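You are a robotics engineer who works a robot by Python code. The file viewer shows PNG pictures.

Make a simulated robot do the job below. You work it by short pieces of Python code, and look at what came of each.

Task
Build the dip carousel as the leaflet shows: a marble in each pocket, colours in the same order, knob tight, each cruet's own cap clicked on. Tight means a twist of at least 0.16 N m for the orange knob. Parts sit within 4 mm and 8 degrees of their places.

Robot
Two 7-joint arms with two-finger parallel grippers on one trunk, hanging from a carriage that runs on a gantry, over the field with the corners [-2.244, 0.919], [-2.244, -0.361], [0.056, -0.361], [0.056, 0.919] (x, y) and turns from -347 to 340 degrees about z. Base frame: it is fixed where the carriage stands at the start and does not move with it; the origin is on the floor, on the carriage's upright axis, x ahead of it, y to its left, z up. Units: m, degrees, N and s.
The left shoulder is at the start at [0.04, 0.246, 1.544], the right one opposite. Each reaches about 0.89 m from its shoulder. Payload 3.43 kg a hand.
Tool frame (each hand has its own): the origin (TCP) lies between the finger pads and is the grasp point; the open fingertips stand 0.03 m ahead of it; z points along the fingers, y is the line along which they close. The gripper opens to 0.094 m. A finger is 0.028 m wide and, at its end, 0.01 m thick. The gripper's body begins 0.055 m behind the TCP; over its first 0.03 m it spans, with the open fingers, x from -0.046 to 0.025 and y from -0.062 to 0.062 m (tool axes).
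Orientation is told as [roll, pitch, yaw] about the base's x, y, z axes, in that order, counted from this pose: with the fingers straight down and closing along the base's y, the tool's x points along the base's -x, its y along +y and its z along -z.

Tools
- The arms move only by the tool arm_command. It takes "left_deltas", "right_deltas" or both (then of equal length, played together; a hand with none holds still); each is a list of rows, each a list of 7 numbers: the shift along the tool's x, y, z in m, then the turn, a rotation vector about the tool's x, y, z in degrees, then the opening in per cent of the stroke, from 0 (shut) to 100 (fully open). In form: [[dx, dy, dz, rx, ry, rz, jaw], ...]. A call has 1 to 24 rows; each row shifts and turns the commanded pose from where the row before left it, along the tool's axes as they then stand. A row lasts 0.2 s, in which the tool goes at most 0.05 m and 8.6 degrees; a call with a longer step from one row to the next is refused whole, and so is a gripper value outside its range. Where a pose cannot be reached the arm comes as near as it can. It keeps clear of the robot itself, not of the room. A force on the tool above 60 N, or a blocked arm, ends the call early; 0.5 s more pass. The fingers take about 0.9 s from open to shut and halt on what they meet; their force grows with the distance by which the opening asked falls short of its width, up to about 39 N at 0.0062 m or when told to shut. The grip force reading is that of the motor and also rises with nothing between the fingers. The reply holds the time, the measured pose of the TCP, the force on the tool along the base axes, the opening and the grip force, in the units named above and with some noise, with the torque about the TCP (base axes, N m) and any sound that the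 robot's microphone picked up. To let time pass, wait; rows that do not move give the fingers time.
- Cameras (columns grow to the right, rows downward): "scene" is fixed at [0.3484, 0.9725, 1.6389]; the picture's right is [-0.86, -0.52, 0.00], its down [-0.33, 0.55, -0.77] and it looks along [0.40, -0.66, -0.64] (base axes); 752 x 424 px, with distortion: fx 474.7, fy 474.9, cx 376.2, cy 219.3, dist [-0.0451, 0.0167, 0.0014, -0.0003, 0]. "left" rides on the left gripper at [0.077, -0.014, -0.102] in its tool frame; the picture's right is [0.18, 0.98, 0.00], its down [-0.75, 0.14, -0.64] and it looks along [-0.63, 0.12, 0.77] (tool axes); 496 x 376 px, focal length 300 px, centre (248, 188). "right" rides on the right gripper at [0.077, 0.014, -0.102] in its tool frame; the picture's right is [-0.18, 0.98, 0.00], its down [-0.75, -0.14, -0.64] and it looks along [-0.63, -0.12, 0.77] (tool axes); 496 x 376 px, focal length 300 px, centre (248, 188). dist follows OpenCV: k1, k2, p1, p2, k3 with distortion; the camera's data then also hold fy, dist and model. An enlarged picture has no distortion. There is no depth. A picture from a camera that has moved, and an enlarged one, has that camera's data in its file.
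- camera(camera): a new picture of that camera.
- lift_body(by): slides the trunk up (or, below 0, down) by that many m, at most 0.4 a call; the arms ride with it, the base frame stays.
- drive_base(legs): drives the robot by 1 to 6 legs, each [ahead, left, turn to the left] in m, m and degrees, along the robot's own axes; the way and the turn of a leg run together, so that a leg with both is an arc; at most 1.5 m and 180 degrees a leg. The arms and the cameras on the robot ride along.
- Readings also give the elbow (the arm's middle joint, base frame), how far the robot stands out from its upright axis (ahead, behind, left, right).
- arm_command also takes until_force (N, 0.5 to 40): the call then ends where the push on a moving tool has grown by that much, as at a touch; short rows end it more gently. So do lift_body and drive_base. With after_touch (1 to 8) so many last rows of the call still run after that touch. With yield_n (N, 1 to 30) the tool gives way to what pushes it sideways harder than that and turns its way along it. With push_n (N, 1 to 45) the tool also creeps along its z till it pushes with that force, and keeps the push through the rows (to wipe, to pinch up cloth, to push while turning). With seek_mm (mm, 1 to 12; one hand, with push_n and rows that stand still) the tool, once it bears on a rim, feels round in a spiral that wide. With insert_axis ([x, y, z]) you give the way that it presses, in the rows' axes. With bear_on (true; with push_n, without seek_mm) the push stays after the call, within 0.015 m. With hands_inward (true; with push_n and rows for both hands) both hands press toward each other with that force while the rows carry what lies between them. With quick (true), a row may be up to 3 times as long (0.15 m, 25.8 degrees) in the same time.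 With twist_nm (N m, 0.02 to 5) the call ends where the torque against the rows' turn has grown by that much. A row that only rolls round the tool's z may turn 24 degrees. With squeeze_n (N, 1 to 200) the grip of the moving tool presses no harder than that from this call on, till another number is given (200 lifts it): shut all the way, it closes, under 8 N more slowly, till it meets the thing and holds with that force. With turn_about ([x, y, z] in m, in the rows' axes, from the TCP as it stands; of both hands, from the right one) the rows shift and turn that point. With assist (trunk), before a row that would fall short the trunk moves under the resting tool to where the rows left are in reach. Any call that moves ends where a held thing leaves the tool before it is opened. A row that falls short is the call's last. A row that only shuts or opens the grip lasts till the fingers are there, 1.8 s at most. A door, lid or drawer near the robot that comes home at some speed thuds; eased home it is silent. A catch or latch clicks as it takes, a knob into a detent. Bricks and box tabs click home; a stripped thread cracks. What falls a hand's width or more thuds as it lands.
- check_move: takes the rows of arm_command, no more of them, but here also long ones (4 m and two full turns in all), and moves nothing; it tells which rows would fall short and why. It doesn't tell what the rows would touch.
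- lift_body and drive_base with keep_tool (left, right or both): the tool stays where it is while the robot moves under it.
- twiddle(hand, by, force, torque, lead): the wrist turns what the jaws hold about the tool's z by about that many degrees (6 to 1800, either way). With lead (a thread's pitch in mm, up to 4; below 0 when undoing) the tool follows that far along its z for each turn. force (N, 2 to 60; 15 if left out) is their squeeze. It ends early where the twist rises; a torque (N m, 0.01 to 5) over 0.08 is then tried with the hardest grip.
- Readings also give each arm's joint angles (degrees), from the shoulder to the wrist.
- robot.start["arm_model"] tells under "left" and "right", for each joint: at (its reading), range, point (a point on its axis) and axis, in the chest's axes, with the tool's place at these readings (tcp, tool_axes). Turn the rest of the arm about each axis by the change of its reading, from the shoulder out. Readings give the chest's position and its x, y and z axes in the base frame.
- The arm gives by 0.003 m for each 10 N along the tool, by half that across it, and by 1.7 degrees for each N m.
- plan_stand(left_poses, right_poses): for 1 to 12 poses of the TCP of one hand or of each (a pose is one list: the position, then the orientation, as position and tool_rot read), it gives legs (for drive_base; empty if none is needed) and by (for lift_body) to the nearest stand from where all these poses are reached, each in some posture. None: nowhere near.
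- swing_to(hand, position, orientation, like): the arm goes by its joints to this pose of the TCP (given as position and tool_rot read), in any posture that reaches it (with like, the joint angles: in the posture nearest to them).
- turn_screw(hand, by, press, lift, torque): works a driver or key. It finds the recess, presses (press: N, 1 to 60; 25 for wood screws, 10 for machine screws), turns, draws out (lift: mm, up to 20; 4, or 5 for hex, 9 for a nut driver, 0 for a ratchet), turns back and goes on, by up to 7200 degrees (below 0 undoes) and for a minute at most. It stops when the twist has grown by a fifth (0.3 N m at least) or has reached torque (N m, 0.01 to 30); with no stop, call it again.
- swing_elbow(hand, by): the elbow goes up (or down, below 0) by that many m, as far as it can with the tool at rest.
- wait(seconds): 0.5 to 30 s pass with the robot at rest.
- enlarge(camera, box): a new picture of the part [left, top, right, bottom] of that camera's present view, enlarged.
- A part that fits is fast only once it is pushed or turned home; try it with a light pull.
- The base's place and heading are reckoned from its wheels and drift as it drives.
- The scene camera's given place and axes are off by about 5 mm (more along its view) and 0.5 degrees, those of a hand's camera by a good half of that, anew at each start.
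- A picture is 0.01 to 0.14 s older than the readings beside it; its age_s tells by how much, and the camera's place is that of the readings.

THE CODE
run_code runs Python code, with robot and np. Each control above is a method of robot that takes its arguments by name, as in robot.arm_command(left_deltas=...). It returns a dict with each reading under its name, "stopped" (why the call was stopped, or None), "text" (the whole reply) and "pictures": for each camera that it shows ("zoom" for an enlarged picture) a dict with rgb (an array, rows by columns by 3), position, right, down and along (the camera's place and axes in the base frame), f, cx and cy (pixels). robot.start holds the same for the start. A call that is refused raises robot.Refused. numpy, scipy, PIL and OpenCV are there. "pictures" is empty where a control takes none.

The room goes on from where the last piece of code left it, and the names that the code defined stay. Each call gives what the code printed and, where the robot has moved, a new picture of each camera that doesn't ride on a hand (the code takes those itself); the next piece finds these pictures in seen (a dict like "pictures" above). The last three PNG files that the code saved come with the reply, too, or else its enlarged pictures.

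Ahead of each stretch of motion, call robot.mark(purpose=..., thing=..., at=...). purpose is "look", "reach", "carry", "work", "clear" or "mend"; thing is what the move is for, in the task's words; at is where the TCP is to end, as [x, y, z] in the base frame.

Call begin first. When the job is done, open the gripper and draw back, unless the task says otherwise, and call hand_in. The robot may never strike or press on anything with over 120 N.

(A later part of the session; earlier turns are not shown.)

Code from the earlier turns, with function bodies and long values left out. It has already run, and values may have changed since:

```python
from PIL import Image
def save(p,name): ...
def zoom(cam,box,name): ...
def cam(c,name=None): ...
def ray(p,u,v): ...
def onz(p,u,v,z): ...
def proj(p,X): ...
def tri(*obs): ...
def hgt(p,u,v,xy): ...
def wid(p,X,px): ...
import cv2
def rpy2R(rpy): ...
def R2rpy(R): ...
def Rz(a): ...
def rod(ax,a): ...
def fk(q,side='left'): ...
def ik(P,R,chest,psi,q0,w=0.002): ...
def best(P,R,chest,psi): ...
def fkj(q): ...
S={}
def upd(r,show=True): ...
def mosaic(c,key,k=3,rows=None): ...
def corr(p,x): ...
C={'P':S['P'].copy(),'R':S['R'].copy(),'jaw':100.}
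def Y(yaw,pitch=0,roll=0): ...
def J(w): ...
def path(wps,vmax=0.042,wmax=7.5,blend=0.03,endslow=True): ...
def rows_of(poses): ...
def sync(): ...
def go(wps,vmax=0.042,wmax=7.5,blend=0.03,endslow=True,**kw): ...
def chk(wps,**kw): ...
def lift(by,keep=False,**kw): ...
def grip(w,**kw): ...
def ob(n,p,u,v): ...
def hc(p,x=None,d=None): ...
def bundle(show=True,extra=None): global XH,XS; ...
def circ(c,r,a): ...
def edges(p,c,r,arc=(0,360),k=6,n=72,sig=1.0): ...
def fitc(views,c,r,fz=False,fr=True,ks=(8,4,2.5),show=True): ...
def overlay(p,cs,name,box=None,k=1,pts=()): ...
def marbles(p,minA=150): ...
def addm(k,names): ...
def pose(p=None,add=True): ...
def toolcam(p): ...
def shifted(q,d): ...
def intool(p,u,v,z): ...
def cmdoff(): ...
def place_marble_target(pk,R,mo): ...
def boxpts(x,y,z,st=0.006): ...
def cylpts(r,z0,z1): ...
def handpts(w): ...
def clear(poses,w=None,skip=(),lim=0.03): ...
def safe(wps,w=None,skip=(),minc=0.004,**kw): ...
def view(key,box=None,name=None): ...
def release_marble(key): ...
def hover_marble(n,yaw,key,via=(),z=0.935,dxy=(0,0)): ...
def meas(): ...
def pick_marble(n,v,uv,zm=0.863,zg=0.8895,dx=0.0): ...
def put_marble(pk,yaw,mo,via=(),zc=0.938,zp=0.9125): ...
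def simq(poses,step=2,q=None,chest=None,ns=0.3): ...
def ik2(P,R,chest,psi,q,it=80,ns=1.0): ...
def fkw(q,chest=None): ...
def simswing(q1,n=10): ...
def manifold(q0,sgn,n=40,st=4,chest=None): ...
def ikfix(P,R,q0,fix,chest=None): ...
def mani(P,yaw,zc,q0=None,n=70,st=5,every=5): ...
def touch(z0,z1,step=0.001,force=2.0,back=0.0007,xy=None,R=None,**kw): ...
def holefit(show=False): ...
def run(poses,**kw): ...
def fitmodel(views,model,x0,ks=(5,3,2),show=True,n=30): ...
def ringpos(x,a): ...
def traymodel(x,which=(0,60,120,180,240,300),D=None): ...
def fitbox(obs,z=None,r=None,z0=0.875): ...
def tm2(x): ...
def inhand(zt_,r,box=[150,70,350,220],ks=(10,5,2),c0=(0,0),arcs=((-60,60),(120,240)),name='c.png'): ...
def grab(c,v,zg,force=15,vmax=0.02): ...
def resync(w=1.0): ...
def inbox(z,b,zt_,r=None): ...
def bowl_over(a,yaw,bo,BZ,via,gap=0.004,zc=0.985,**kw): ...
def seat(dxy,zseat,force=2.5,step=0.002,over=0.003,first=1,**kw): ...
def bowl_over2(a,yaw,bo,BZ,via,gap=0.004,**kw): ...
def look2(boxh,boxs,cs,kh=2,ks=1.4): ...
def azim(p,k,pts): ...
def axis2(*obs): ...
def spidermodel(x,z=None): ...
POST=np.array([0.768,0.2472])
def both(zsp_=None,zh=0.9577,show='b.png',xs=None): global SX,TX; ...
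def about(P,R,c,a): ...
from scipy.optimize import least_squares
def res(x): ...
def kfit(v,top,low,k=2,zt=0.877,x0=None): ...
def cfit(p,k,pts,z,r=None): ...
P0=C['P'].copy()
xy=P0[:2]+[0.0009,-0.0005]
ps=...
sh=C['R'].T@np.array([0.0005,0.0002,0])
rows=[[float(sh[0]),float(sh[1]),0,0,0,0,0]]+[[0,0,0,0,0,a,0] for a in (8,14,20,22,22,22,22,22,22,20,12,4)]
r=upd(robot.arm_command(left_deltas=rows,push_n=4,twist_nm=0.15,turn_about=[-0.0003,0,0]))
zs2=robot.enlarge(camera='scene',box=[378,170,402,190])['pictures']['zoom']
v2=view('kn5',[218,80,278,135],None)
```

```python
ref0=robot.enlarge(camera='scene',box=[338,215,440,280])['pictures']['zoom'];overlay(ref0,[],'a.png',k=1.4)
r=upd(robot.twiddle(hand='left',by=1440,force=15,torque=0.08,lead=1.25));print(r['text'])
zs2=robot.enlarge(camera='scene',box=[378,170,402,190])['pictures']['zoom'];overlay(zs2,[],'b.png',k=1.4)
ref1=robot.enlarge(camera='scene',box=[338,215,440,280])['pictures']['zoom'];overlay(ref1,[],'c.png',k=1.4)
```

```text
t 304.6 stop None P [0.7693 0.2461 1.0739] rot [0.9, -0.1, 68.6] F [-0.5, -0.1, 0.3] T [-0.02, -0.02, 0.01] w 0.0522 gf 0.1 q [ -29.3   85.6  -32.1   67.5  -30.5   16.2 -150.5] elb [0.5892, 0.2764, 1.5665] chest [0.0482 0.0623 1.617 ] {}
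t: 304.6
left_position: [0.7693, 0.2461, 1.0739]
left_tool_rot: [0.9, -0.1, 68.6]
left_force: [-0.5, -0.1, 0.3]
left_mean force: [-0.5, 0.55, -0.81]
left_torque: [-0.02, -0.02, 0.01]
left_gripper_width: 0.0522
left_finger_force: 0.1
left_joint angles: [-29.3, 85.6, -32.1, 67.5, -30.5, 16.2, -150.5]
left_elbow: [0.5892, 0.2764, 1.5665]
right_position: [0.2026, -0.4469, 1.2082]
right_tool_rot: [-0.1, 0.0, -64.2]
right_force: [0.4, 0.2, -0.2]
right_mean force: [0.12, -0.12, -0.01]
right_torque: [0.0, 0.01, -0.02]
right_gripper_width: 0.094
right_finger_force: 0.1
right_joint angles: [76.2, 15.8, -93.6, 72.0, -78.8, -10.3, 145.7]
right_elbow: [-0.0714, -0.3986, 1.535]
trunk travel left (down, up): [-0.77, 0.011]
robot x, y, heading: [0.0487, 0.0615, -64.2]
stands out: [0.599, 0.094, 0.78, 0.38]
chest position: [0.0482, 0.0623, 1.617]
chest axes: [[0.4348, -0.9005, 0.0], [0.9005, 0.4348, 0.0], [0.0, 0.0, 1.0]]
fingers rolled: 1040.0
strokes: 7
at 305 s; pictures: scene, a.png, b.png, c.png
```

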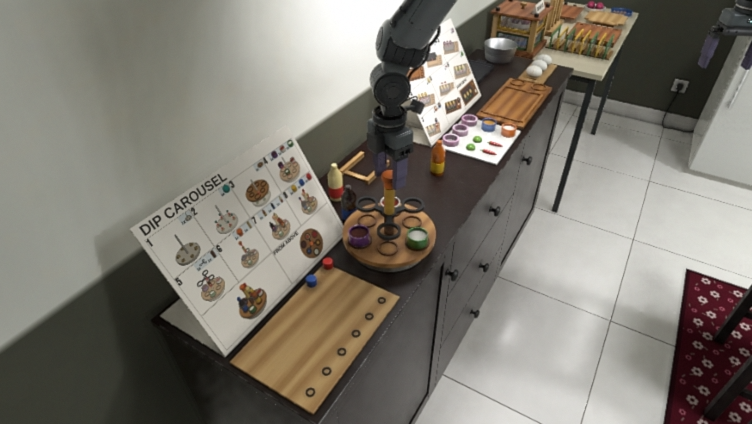

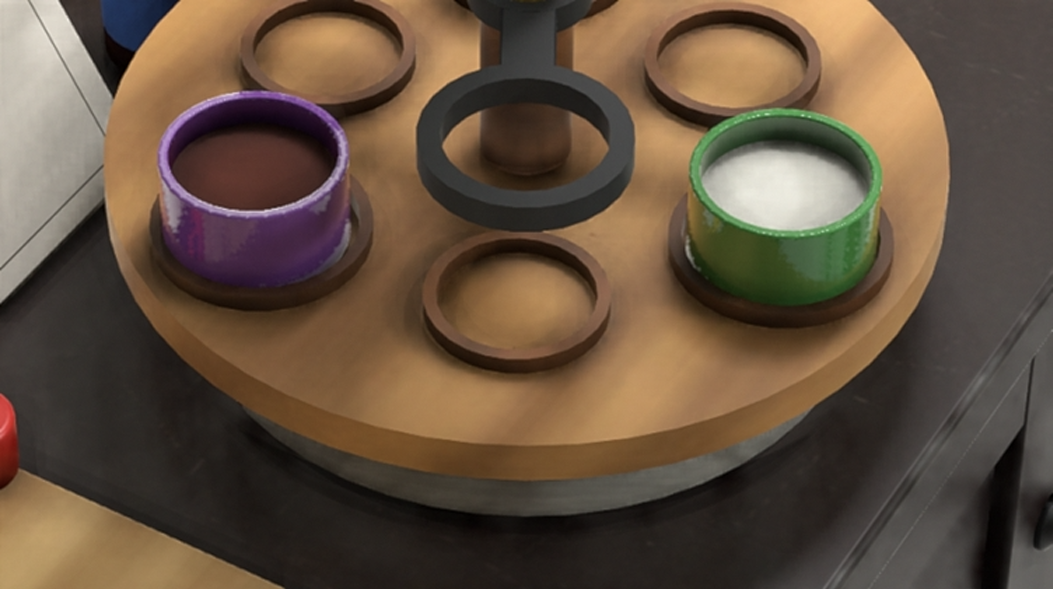

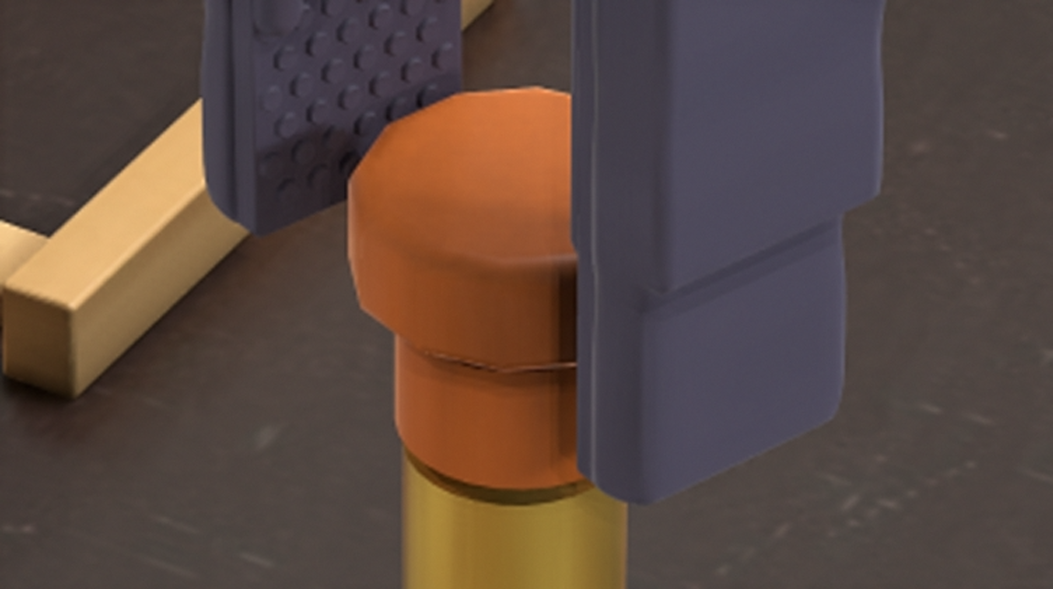

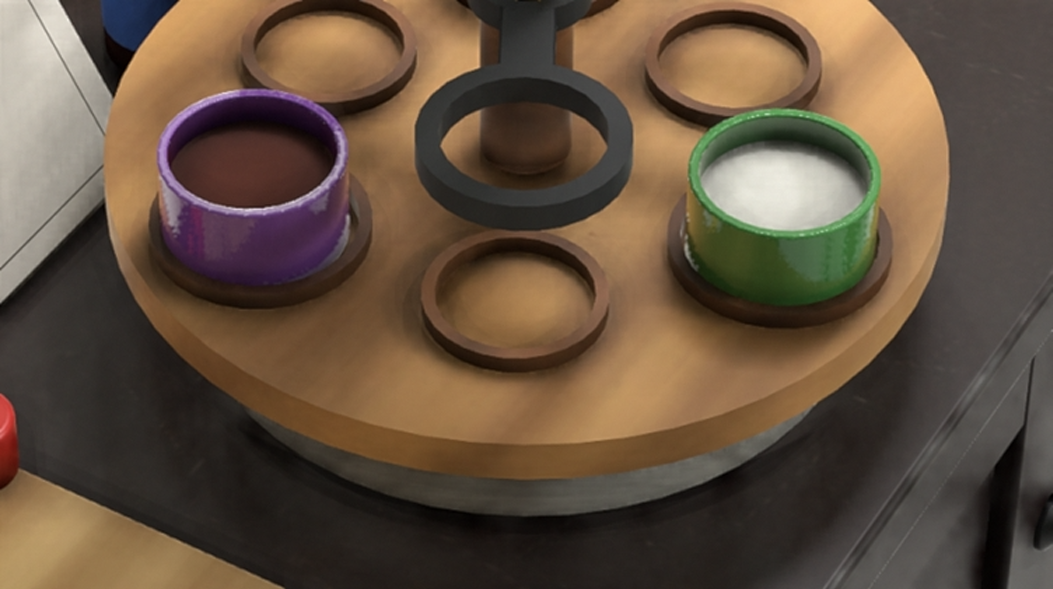

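```python
print({k:v for k,v in r.items() if not k.startswith(('left','right','chest','text','pict'))})
v2=view('kn6',[190,90,310,210],None);overlay(v2,[(np.r_[v2['tP'][:2],1.0555],0.018)],'a.png',k=2);print(v2['tP'],v2['tR'].round(3))
ssb=[(396,420),(403,443),(430,467),(470,484),(520,490),(570,484)]
for z in (1.026,1.027,1.028,1.029): cfit(zs2,1.4,ssb,z,0.013)
A=np.asarray(ref0['rgb']).astype(float);B=np.asarray(ref1['rgb']).astype(float)
im=np.vstack([A[270:390,150:620],B[270:390,150:620]]);im=np.clip(im*2.2,0,255).astype('uint8');Image.fromarray(cv2.resize(im,None,fx=2.2,fy=2.2,interpolation=cv2.INTER_CUBIC)).save('b.png')
```

```text
{'stopped': None, 't': 304.6, 'trunk travel left (down, up)': [-0.77, 0.011], 'robot x, y, heading': [0.0487, 0.0615, -64.2], 'stands out': [0.599, 0.094, 0.78, 0.38], 'fingers rolled': 1040.0, 'strokes': 7}
[0.7679 0.2473 1.073 ] [[-0.366 -0.931 -0.012]
 [-0.931  0.366  0.008]
 [-0.003  0.014 -1.   ]]
  c [0.7693 0.2443 0.012 ] res mm 0.08
  c [0.7686 0.2455 0.012 ] res mm 0.08
  c [0.7679 0.2467 0.012 ] res mm 0.08
  c [0.7672 0.2478 0.012 ] res mm 0.08
at 305 s; pictures: a.png, b.png
```

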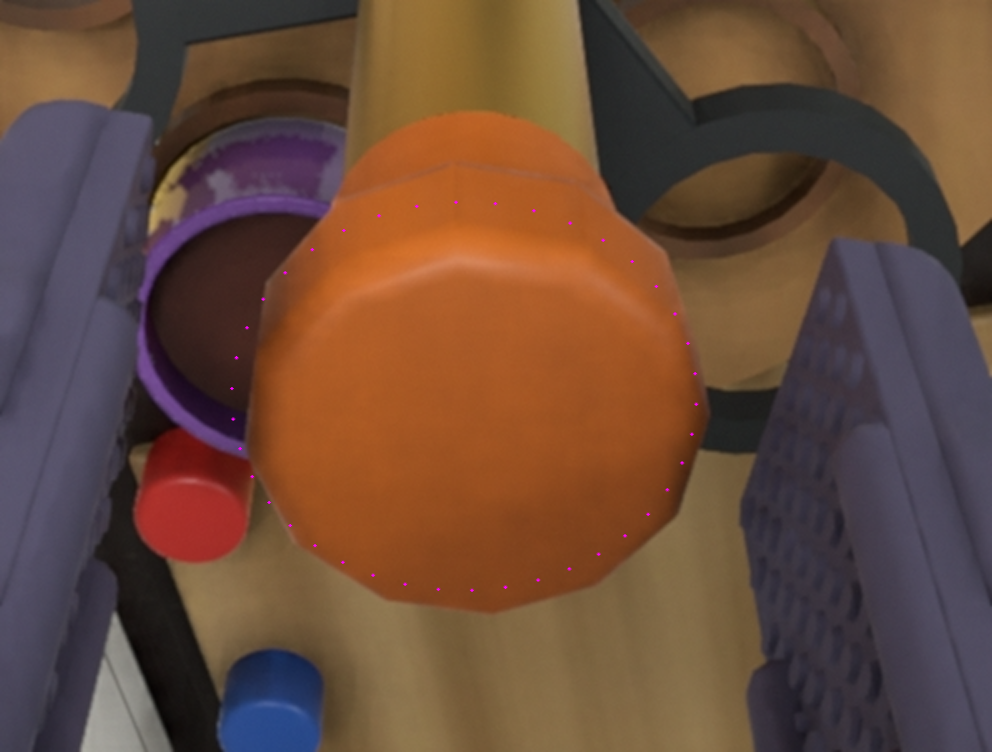

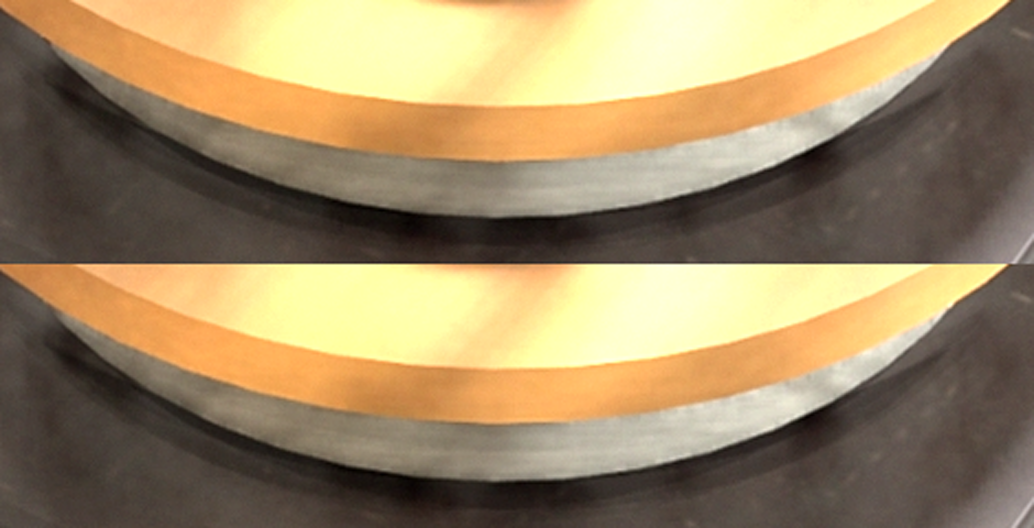

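```python
top=[(709,410),(678,512),(598,583),(493,613),(383,597),(291,540),(246,447)];low=[(266,283),(337,198),(456,163),(585,187),(667,252)]
for zt in (1.055,1.056,1.057):
    best=None;q=hc(v2);uv=(np.array(top+low)+.5)/2-.5
    for sg in (1,-1):
        def r2(x):
            a=np.radians(x[3]+sg*30*np.arange(12));z=np.r_[[zt]*7,[x[4]]*5]
            return (proj(q,np.c_[x[0]+x[2]*np.cos(a),x[1]+x[2]*np.sin(a),z])-uv).ravel()
        for a0 in range(0,360,60):
            s=least_squares(r2,[*POST[:2],0.018,a0,zt-0.01],x_scale=[1e-3,1e-3,1e-3,1,1e-3])
            if s.x[2]>0 and (best is None or s.cost<best.cost):best=s
    x=best.x;print(x,'flat',(x[3]+15)%30,v2['tR'].T@(np.r_[x[:2],zt]-v2['tP']))
print(S['P'],meas())
rows=[[0,0,0,0,0,-20,55]]*12+[[0,0,0,0,0,20,55]]*12
print(robot.check_move(left_deltas=rows)['text'])
```

```text
[  0.7674   0.2497   0.0185 173.5758   1.0457] flat 8.575782725821483 [-0.0021  0.0011  0.018 ]
[  0.7673   0.2491   0.0183 173.5758   1.0467] flat 8.575782731864535 [-0.0014  0.001   0.017 ]
[  0.7671   0.2484   0.0182 173.5758   1.0478] flat 8.575782731913193 [-0.0007  0.0009  0.016 ]
[0.7693 0.2461 1.0739] [0.7686 0.2467 1.0735]
every row is in reach
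at 305 s; pictures: scene
```

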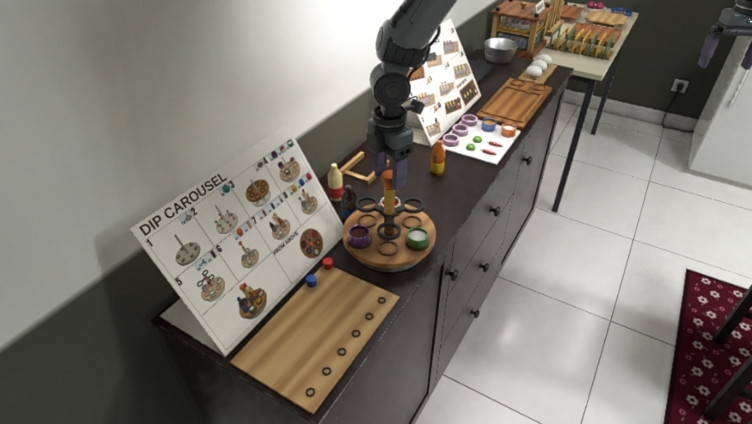

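```python
C['P']=meas();C['R']=Rz(0.4)@S['R'];C['jaw']=J(0.0522)
Pk=np.array([0.7678,0.2476,1.0715])
ps=[(Pk,Y(74),C['jaw'])];yw=74
for a in (14,22,23.9,23.9,23.9,23.9,23.9,23.9,23.9,20,11.7): yw+=a;ps.append((Pk,Y(yw),C['jaw']))
print(yw);r=run(ps)
v2=view('kn7',[190,90,310,210],None);overlay(v2,[(v2['tP']+v2['tR']@[0,0,v2['tP'][2]-1.057],0.0182)],'a.png',k=2);print(v2['tP'])
```

```text
309.0
t 307.5 stop None P [0.7687 0.247  1.0713] rot [0.1, -0.2, -51.2] F [-0.4, -0.1, -0.6] T [0.06, 0.0, 0.03] w 0.0522 gf 0.1 q [-42.6  69.8   9.3  63.1 -52.1   1.5  67.5] elb [0.5509, 0.3203, 1.5103] chest [0.0486 0.0632 1.6143] {}
   rows 12 err mm [ 0.9 -0.6 -0.2] deg [-0.09 -0.2  -0.2 ]  ["left joints allow a turn about the tool's z of: [260.0, -360.0]"]
[0.7675 0.2483 1.0717]
at 307 s; pictures: scene, a.png
```

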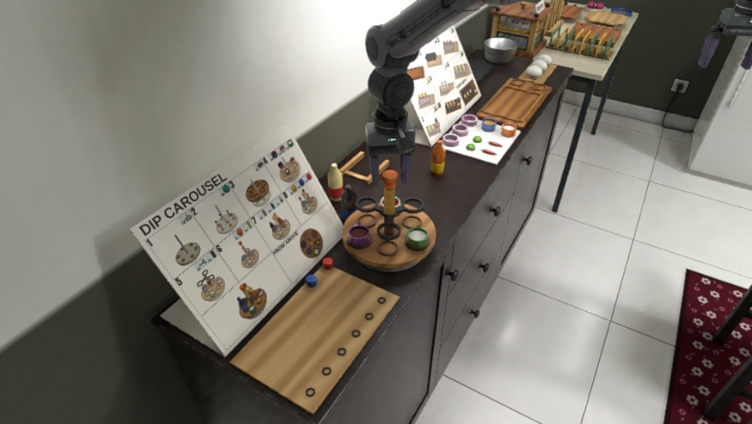

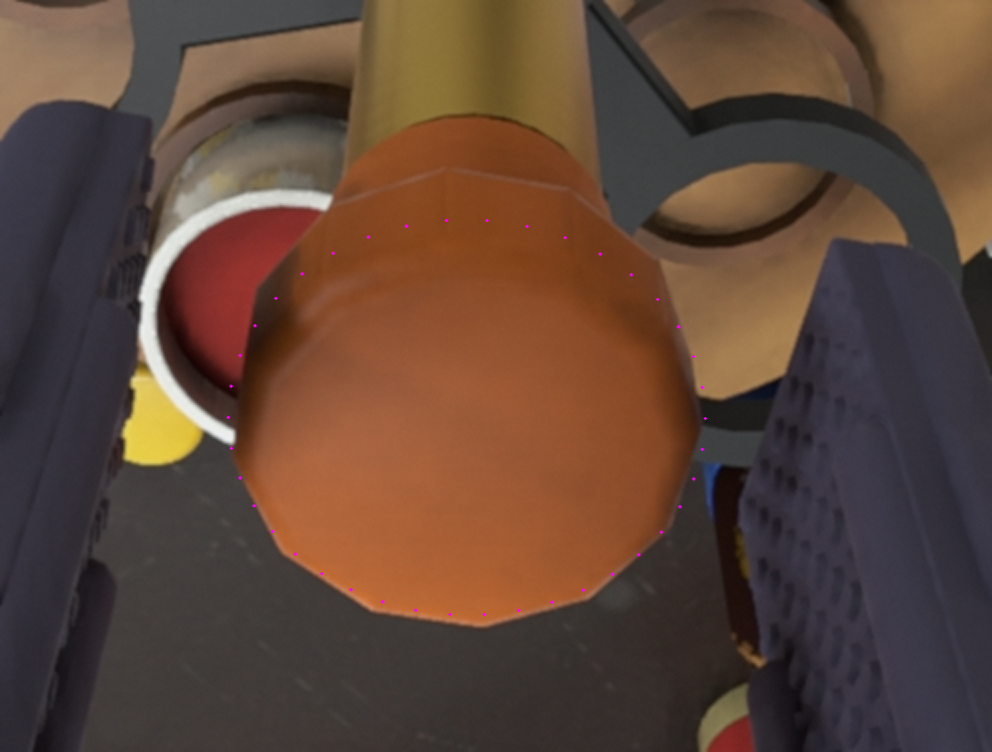

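```python
r=grip(0,squeeze_n=200)
rows=[[0,0,0,0,0,a,0] for a in [0,0,3,5]+[7]*20]
r=upd(robot.arm_command(left_deltas=rows,push_n=10,twist_nm=0.09));print(r['text'][:330])
zs2=robot.enlarge(camera='scene',box=[378,170,402,190])['pictures']['zoom'];overlay(zs2,[],'b.png',k=1.4)
ref2=robot.enlarge(camera='scene',box=[338,215,440,280])['pictures']['zoom'];overlay(ref2,[],'c.png',k=1.4)
```

```text
t 308.4 stop None P [0.7686 0.247  1.0714] rot [0.1, -0.2, -51.4] F [0.5, -0.1, 0.6] T [0.0, 0.01, 0.02] w 0.0338 gf 38.9 q [-42.7  69.9   9.3  63.1 -52.    1.6  67.2] elb [0.5509, 0.3203, 1.5103] chest [0.0486 0.0632 1.6143] {}
   rows 1 err mm [ 0.8 -0.6 -0.1] deg [-0.09 -0.2  -0.4 ] [-0.32, -0.22, 0.32] ["left joints allow a turn about the tool's z of: [260.0, -360.0]"]
t 313.6 stop None P [0.7689 0.247  1.0708] rot [0.2, -0.1, 160.7] F [-3.5, 0.6, 10.2] T [-0.02, 0.04, 0.02] w 0.0338 gf 38.5 q [-34.3  85.5 -27.7  68.1 -29.1  15.8 -58.1] elb [0.5895, 0.2814, 1.5665] chest [0.0487 0.0634 1.6144] {}
t: 313.6
left_position: [0.7689, 0.247, 1.0708]
left_tool_rot: [0.2, -0.1, 160.7]
left_force: [-3.5, 0.6, 10.2]
left_torque: [-0.02, 0.04, 0.02]
left_gripper_width: 0.0338
left_finger_force: 38.5
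left_joint angles: [-34.3, 85.5, -27.7, 68.1, -29.1, 15.8, -58.1]
left_elbow: [0.5895, 0.2814, 1.5665]
right_position: [0.2028, -0.446
at 314 s; pictures: scene, b.png, c.png
```

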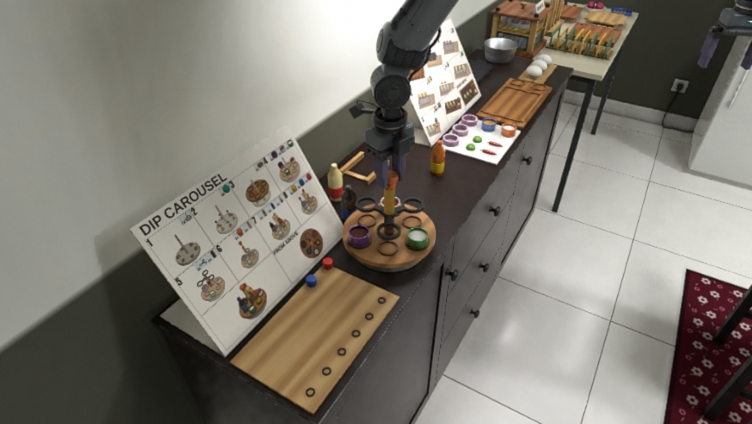

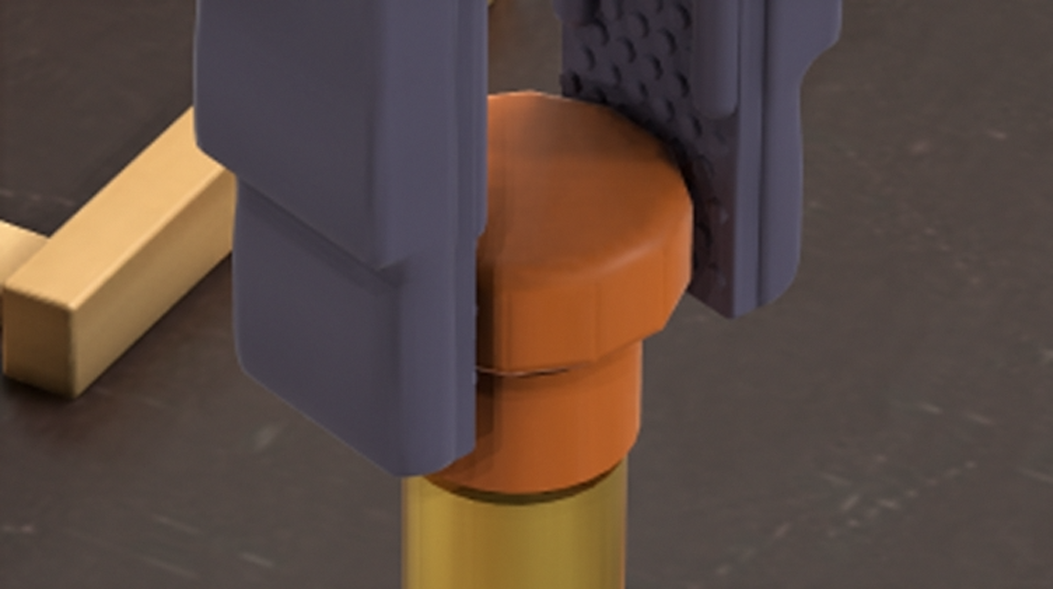

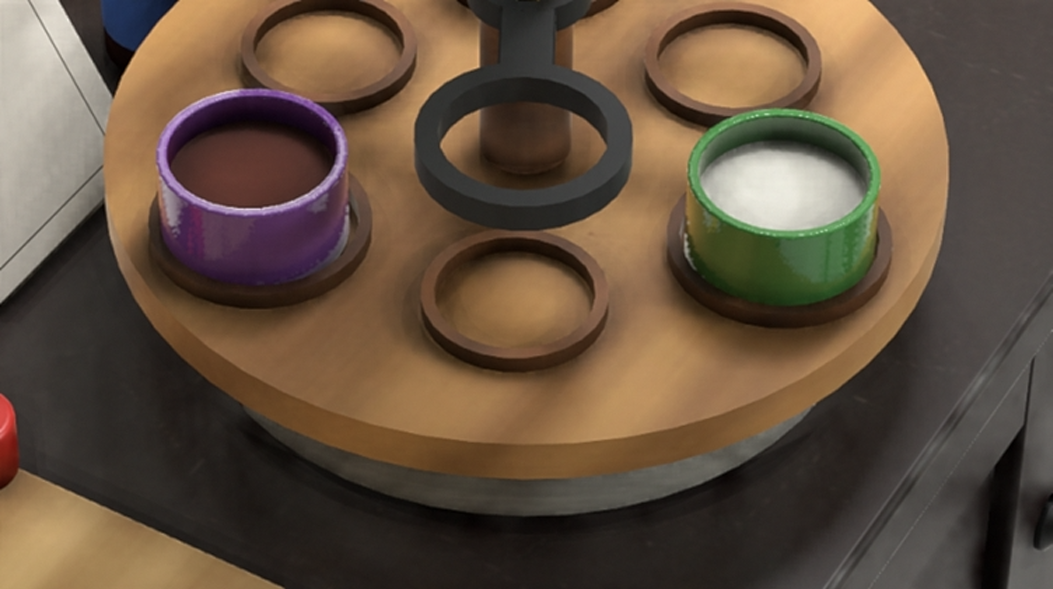

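```python
rows=[[0,0,0,0,0,a,0] for a in [4]+[7]*14+[3]]
print(robot.check_move(left_deltas=rows)['text'])
r=upd(robot.arm_command(left_deltas=rows,push_n=10,twist_nm=0.09));print(r['text'][:330])
zs2=robot.enlarge(camera='scene',box=[378,170,402,190])['pictures']['zoom'];overlay(zs2,[],'b.png',k=1.4)
```

```text
every row is in reach
t 316.6 stop stopped in row 13 (left hand): the torque grew by the amount asked; the commanded pose is now the measured one P [0.7681 0.2463 1.0706] rot [0.1, 0.1, 85.4] F [-1.0, 0.7, 0.0] T [0.01, 0.04, -0.18] w 0.0338 gf 39.0 q [ -26.1   86.7  -38.    68.5  -26.9   16.4 -131.4] elb [0.5958, 0.2751, 1.567] chest [0.0486 0.0632 1.6141] {}
t: 316.6
left_position: [0.7681, 0.2463, 1.0706]
left_tool_rot: [0.1, 0.1, 85.4]
left_force: [-1.0, 0.7, 0.0]
left_torque: [0.01, 0.04, -0.18]
left_gripper_width: 0.0338
left_finger_force: 39.0
left_joint angles: [-26.1, 86.7, -38.0, 68.5, -26.9, 16.4, -131.4]
left_elbow: [0.5958, 0.2751, 1.567]
right_position: [0.2032, -0.4481,
at 317 s; pictures: scene, b.png
```

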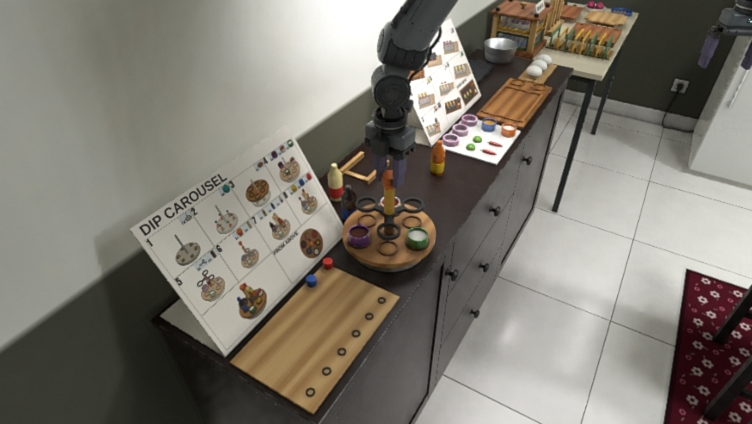

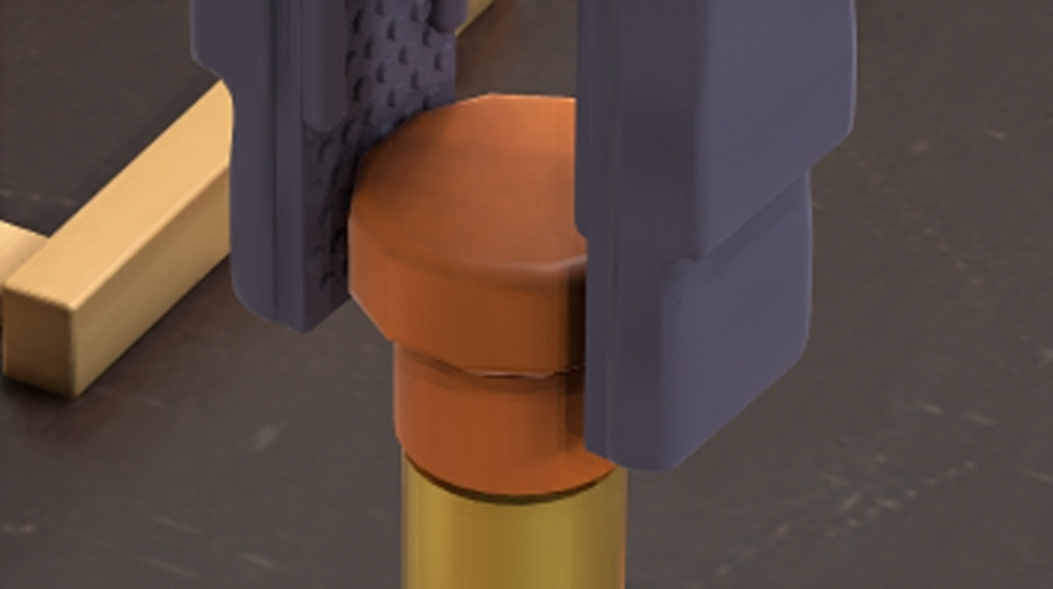

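```python
def tw(a,n=1,push=12,still=2,**kw):
    rows=[[0,0,0,0,0,a,0]]*n+[[0,0,0,0,0,0,0]]*still
    r=upd(robot.arm_command(left_deltas=rows,push_n=push,**kw));print([l for l in r['text'].split('\n') if l.startswith('left_mean') or 'sound' in l or 'heard' in l]);return r
r=tw(0.3,2,twist_nm=0.3)
```

```text
t 317.6 stop None P [0.7683 0.2463 1.0706] rot [0.2, 0.1, 85.4] F [-6.0, -0.7, 11.7] T [-0.05, -0.08, -0.07] w 0.0338 gf 38.6 q [ -25.9   86.5  -37.9   68.3  -27.4   16.5 -131.8] elb [0.5958, 0.2751, 1.567] chest [0.0487 0.0633 1.6142] {}
['left_mean force: [-6.49, 0.19, 14.97]']
at 318 s; pictures: scene
```

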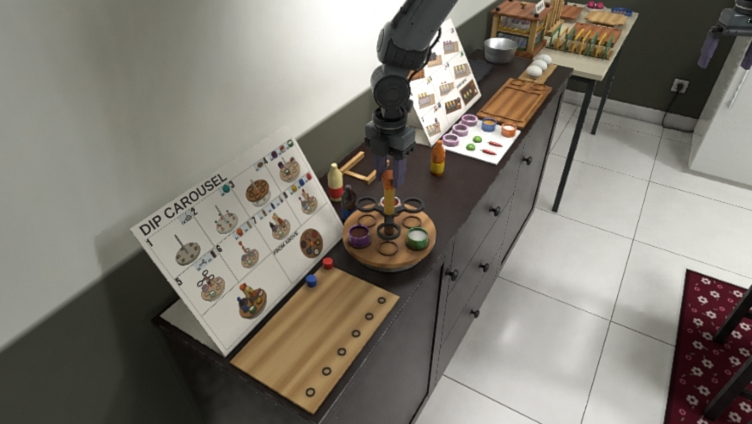

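```python
for i in range(10):
    T=S['r']['left_torque'][2]
    if T>=0.215: break
    a=float(np.clip((0.24-T)/0.2,0.6,1.4))
    r=tw(a/2,2,push=10,still=0)
    if r['stopped']: break
ref3=robot.enlarge(camera='scene',box=[338,215,440,280])['pictures']['zoom'];overlay(ref3,[],'c.png',k=1.4)
```

```text
t 318.4 stop None P [0.7682 0.2463 1.0706] rot [0.3, 0.1, 84.1] F [-5.8, -0.6, 11.2] T [-0.05, -0.07, 0.2] w 0.0338 gf 38.9 q [ -25.7   86.5  -38.    68.3  -27.4   16.4 -133. ] elb [0.5958, 0.2751, 1.567] chest [0.0487 0.0633 1.6144] {}
[]
t 318.9 stop None P [0.7682 0.2463 1.0706] rot [0.1, 0.0, 83.9] F [-3.7, 0.1, 5.8] T [-0.07, -0.05, 0.16] w 0.0338 gf 38.9 q [ -25.8   86.5  -38.1   68.3  -27.3   16.4 -133.1] elb [0.5958, 0.2751, 1.567] chest [0.0486 0.0633 1.6143] {}
[]
t 319.6 stop None P [0.7683 0.2463 1.0706] rot [0.3, 0.2, 83.1] F [-5.3, -0.3, 10.7] T [-0.02, -0.03, 0.15] w 0.0338 gf 38.6 q [ -25.6   86.5  -38.1   68.3  -27.4   16.4 -134. ] elb [0.5958, 0.2751, 1.567] chest [0.0487 0.0633 1.6144] {}
[]
t 320.2 stop None P [0.7683 0.2463 1.0706] rot [0.2, 0.2, 82.5] F [-4.2, -0.1, 7.7] T [-0.03, -0.08, 0.21] w 0.0338 gf 38.8 q [ -25.6   86.5  -38.2   68.3  -27.3   16.5 -134.5] elb [0.5958, 0.2751, 1.567] chest [0.0487 0.0633 1.6142] {}
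[]
t 320.8 stop None P [0.7683 0.2463 1.0706] rot [0.2, 0.1, 81.9] F [-5.1, -0.6, 11.3] T [-0.01, -0.05, 0.18] w 0.0338 gf 38.8 q [ -25.5   86.4  -38.3   68.3  -27.4   16.5 -135.3] elb [0.5958, 0.2751, 1.567] chest [0.0487 0.0633 1.6144] {}
[]
t 321.4 stop None P [0.7683 0.2463 1.0706] rot [0.2, 0.1, 81.3] F [-3.3, -0.5, 6.4] T [-0.03, -0.06, 0.2] w 0.0338 gf 38.8 q [ -25.5   86.5  -38.4   68.3  -27.3   16.5 -135.7] elb [0.5958, 0.2751, 1.567] chest [0.0486 0.0633 1.6143] {}
[]
t 322.1 stop None P [0.7683 0.2463 1.0706] rot [0.2, 0.2, 80.7] F [-5.0, 0.2, 11.5] T [-0.03, -0.08, 0.22] w 0.0338 gf 38.9 q [ -25.4   86.4  -38.4   68.2  -27.4   16.5 -136.5] elb [0.5958, 0.2751, 1.567] chest [0.0487 0.0633 1.6144] {}
[]
at 322 s; pictures: scene, c.png
```

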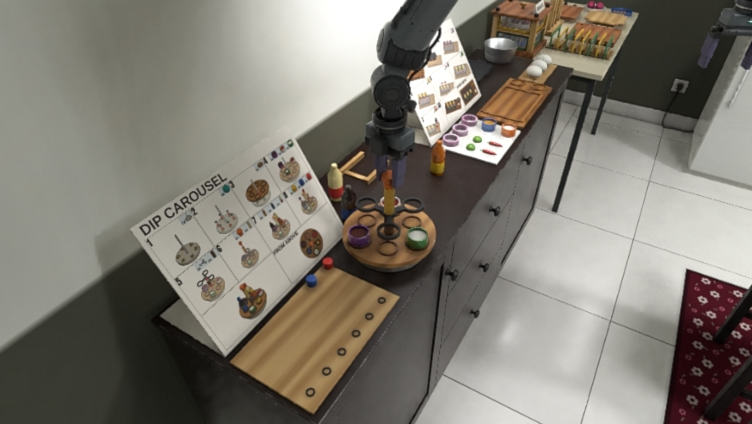

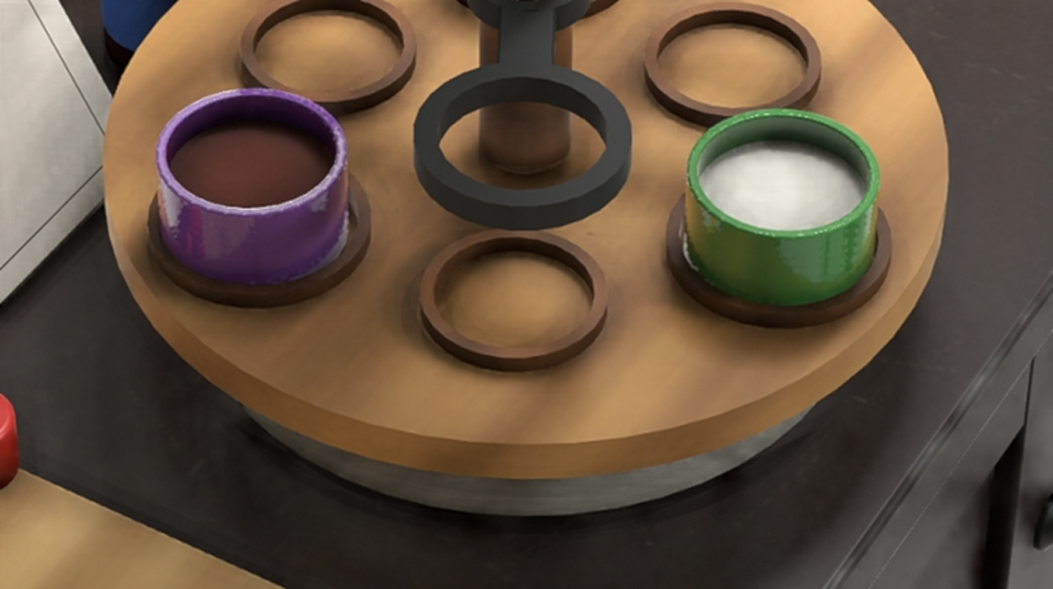

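```python
r=tw(0.7,5,push=12,still=0)
ref4=robot.enlarge(camera='scene',box=[338,215,440,280])['pictures']['zoom']
ims=[np.asarray(p['rgb']).astype(float)[270:390,150:620] for p in (ref2,ref4)];im=np.clip(np.vstack(ims)*2.2,0,255).astype('uint8');Image.fromarray(cv2.resize(im,None,fx=2.2,fy=2.2,interpolation=cv2.INTER_CUBIC)).save('b.png')
```

```text
t 323.4 stop None P [0.7683 0.2463 1.0706] rot [0.2, 0.1, 77.5] F [-5.8, 0.0, 13.8] T [-0.02, -0.09, 0.24] w 0.0338 gf 38.8 q [ -25.    86.4  -38.8   68.2  -27.4   16.5 -139.6] elb [0.5927, 0.2777, 1.5677] chest [0.0487 0.0634 1.6144] {}
[]
at 323 s; pictures: scene, b.png
```

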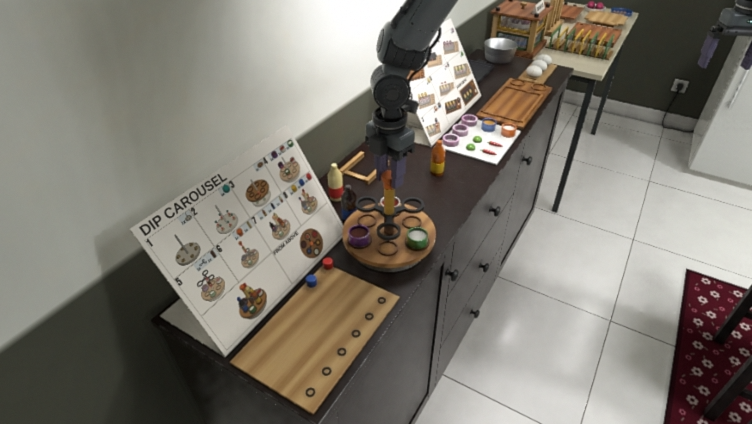

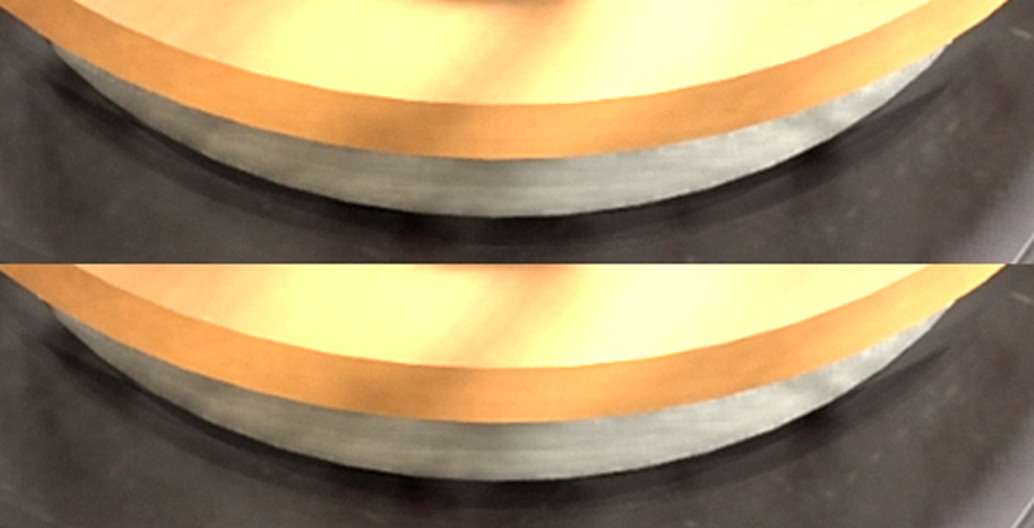

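```python
zb_=robot.enlarge(camera='scene',box=[322,158,366,226])['pictures']['zoom'];overlay(zb_,[],'a.png',k=2)
zy=robot.enlarge(camera='scene',box=[420,136,456,180])['pictures']['zoom'];overlay(zy,[],'c.png',k=2)
zs=both()
```

```text
fit [ 0.7669  0.2493 -0.5417] med 0.27 n 201
fit [ 0.7669  0.2491 -1.547 ] med 0.12 n 176
holder - tray yaw -1.01
at 323 s; pictures: a.png, c.png, b.png
```

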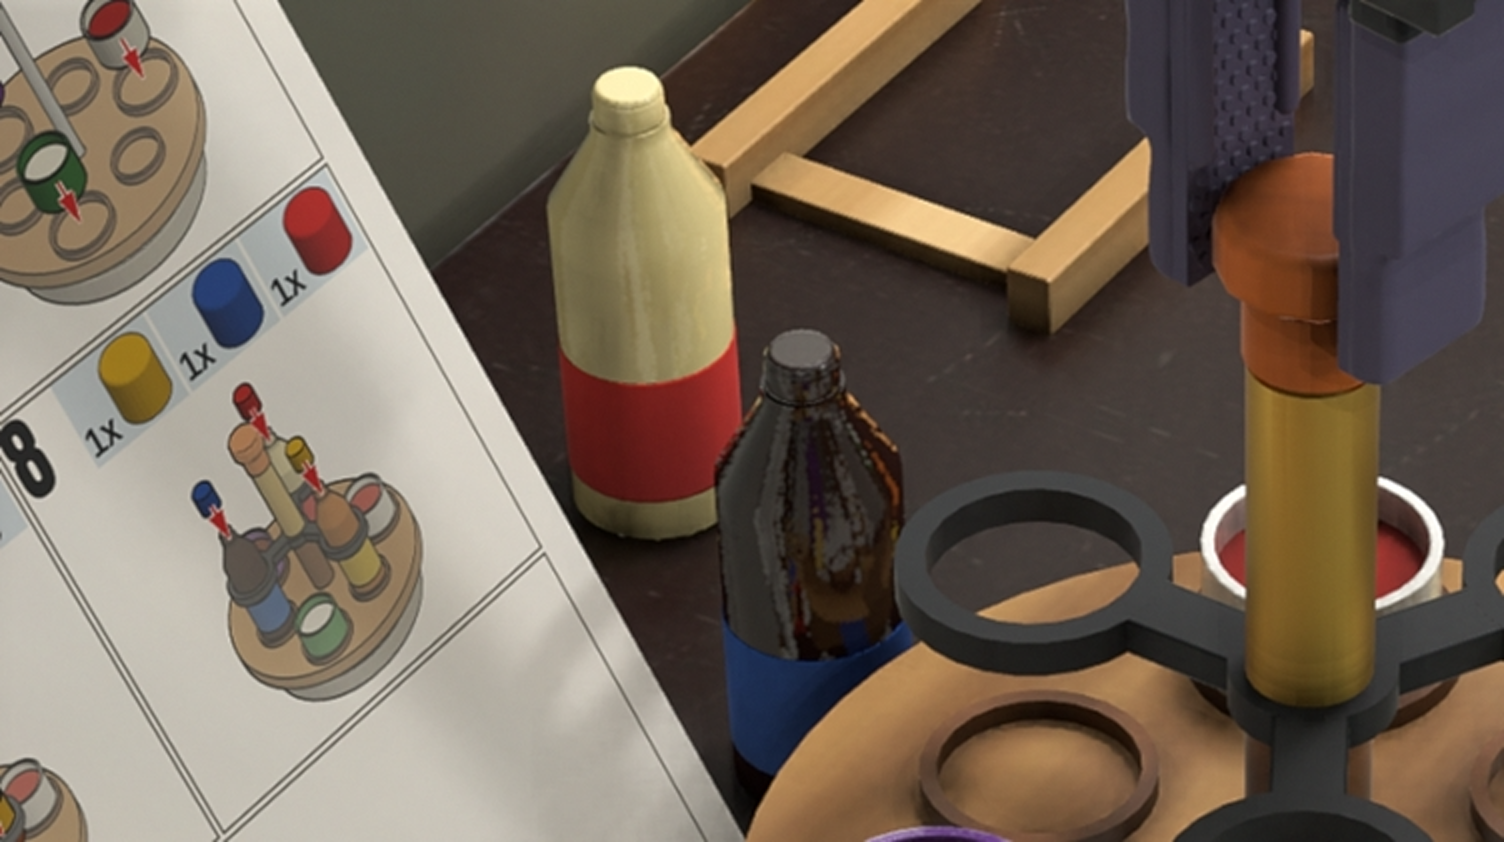

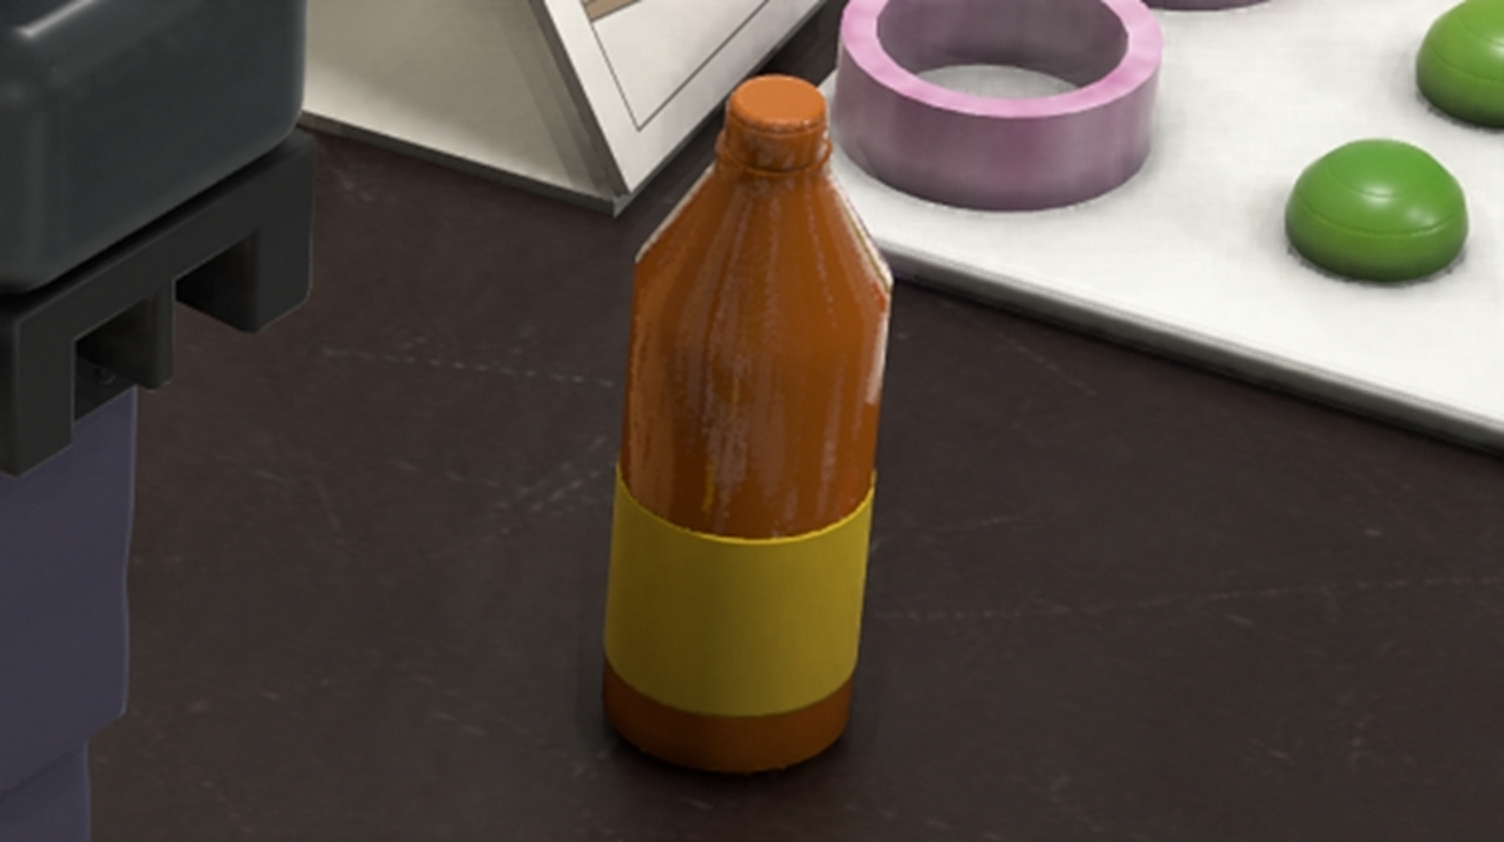

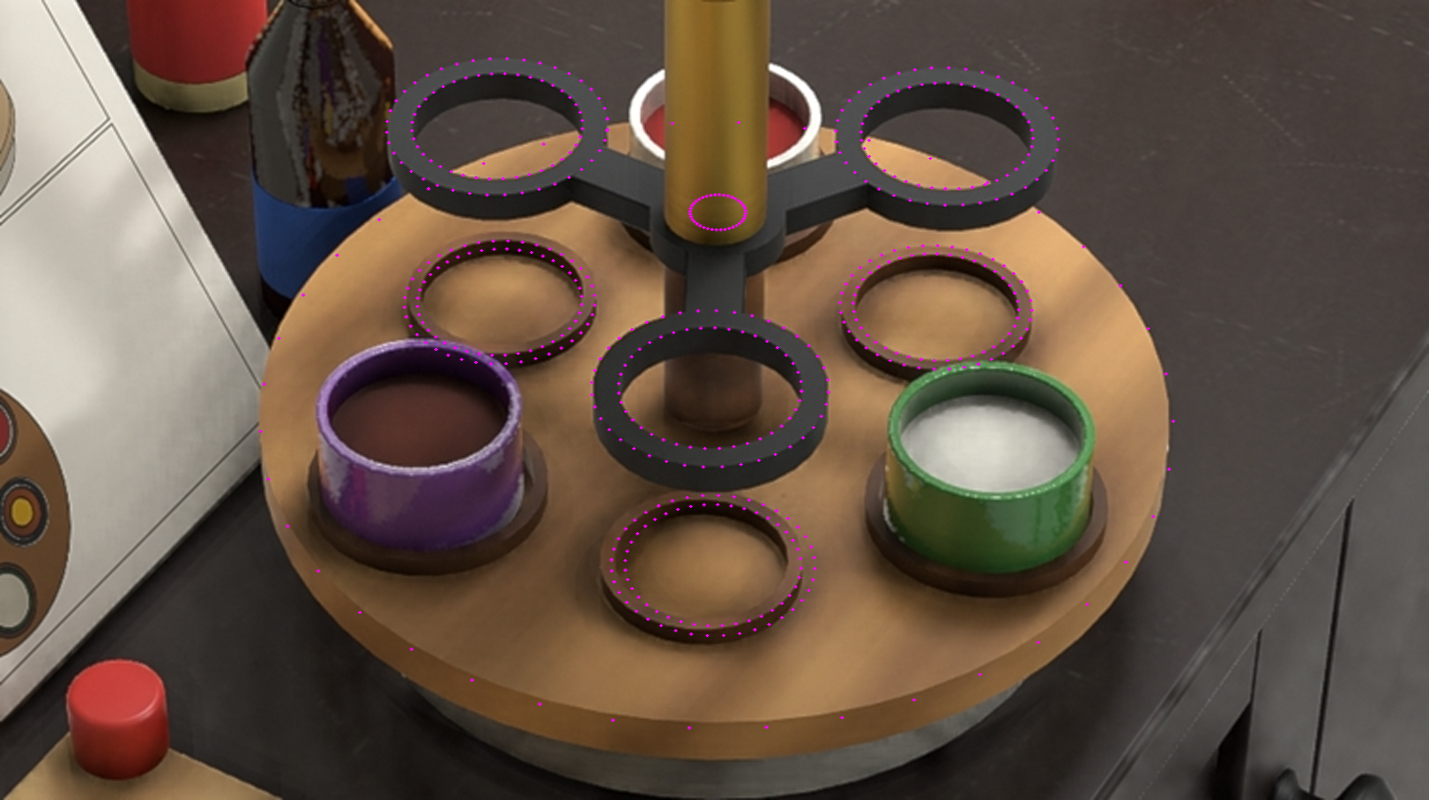

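```python
def pix(p,k,u,w): return (u+.5)/k-.5,(w+.5)/k-.5
def cruet_from_bottom(p,k,pts):
    X=np.array([onz(hc(p),*pix(p,k,u,w),0.8505) for u,w in pts])[:,:2]
    s=least_squares(lambda x:np.hypot(X[:,0]-x[0],X[:,1]-x[1])-0.019,X.mean(0)+[0.005,-0.01],x_scale=1e-3);print('c',s.x,(np.abs(s.fun).max()*1000).round(2));return s.x
def zat(p,k,u,w,c):
    o,d=ray(hc(p),*pix(p,k,u,w));t=((c-o[:2])@d[:2])/(d[:2]@d[:2]);X=o+t*d;return round(X[2]-0.8495,4),round(np.linalg.norm(X[:2]-c),4)
cy=cruet_from_bottom(zy,2,[(603,706),(615,735),(655,759),(727,772),(790,765),(835,745),(849,720)])
for n,pt in dict(top=(778,99),tl=(729,101),neckl=(724,135),beadl=(716,150),beadr=(833,152),conel=(716,168),shl=(636,265),shr=(893,285)).items(): print(n,zat(zy,2,*pt,cy))
cr=cruet_from_bottom(zb_,2,[(575,495),(590,521),(620,535),(660,540),(700,534)])
print(zat(zb_,2,629,88,cr),onz(hc(zb_),*pix(zb_,2,629,88),0.957),onz(hc(zb_),*pix(zb_,2,804,349),0.957),onz(hc(zy),*pix(zy,2,778,99),0.957))
```

```text
c [ 0.8033 -0.0912] 0.52
top (np.float64(0.1072), np.float64(0.0002))
tl (np.float64(0.1064), np.float64(0.0068))
neckl (np.float64(0.1007), np.float64(0.0071))
beadl (np.float64(0.0981), np.float64(0.0081))
beadr (np.float64(0.099), np.float64(0.0088))
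conel (np.float64(0.095), np.float64(0.0079))
shl (np.float64(0.0778), np.float64(0.0185))
shr (np.float64(0.0773), np.float64(0.0193))
c [0.9876 0.1543] 0.33
(np.float64(0.1067), np.float64(0.0001)) [0.9868 0.1552 0.957 ] [0.9032 0.2139 0.957 ] [ 0.8029 -0.0908  0.957 ]
at 323 s; pictures: none, as the robot has not moved
```

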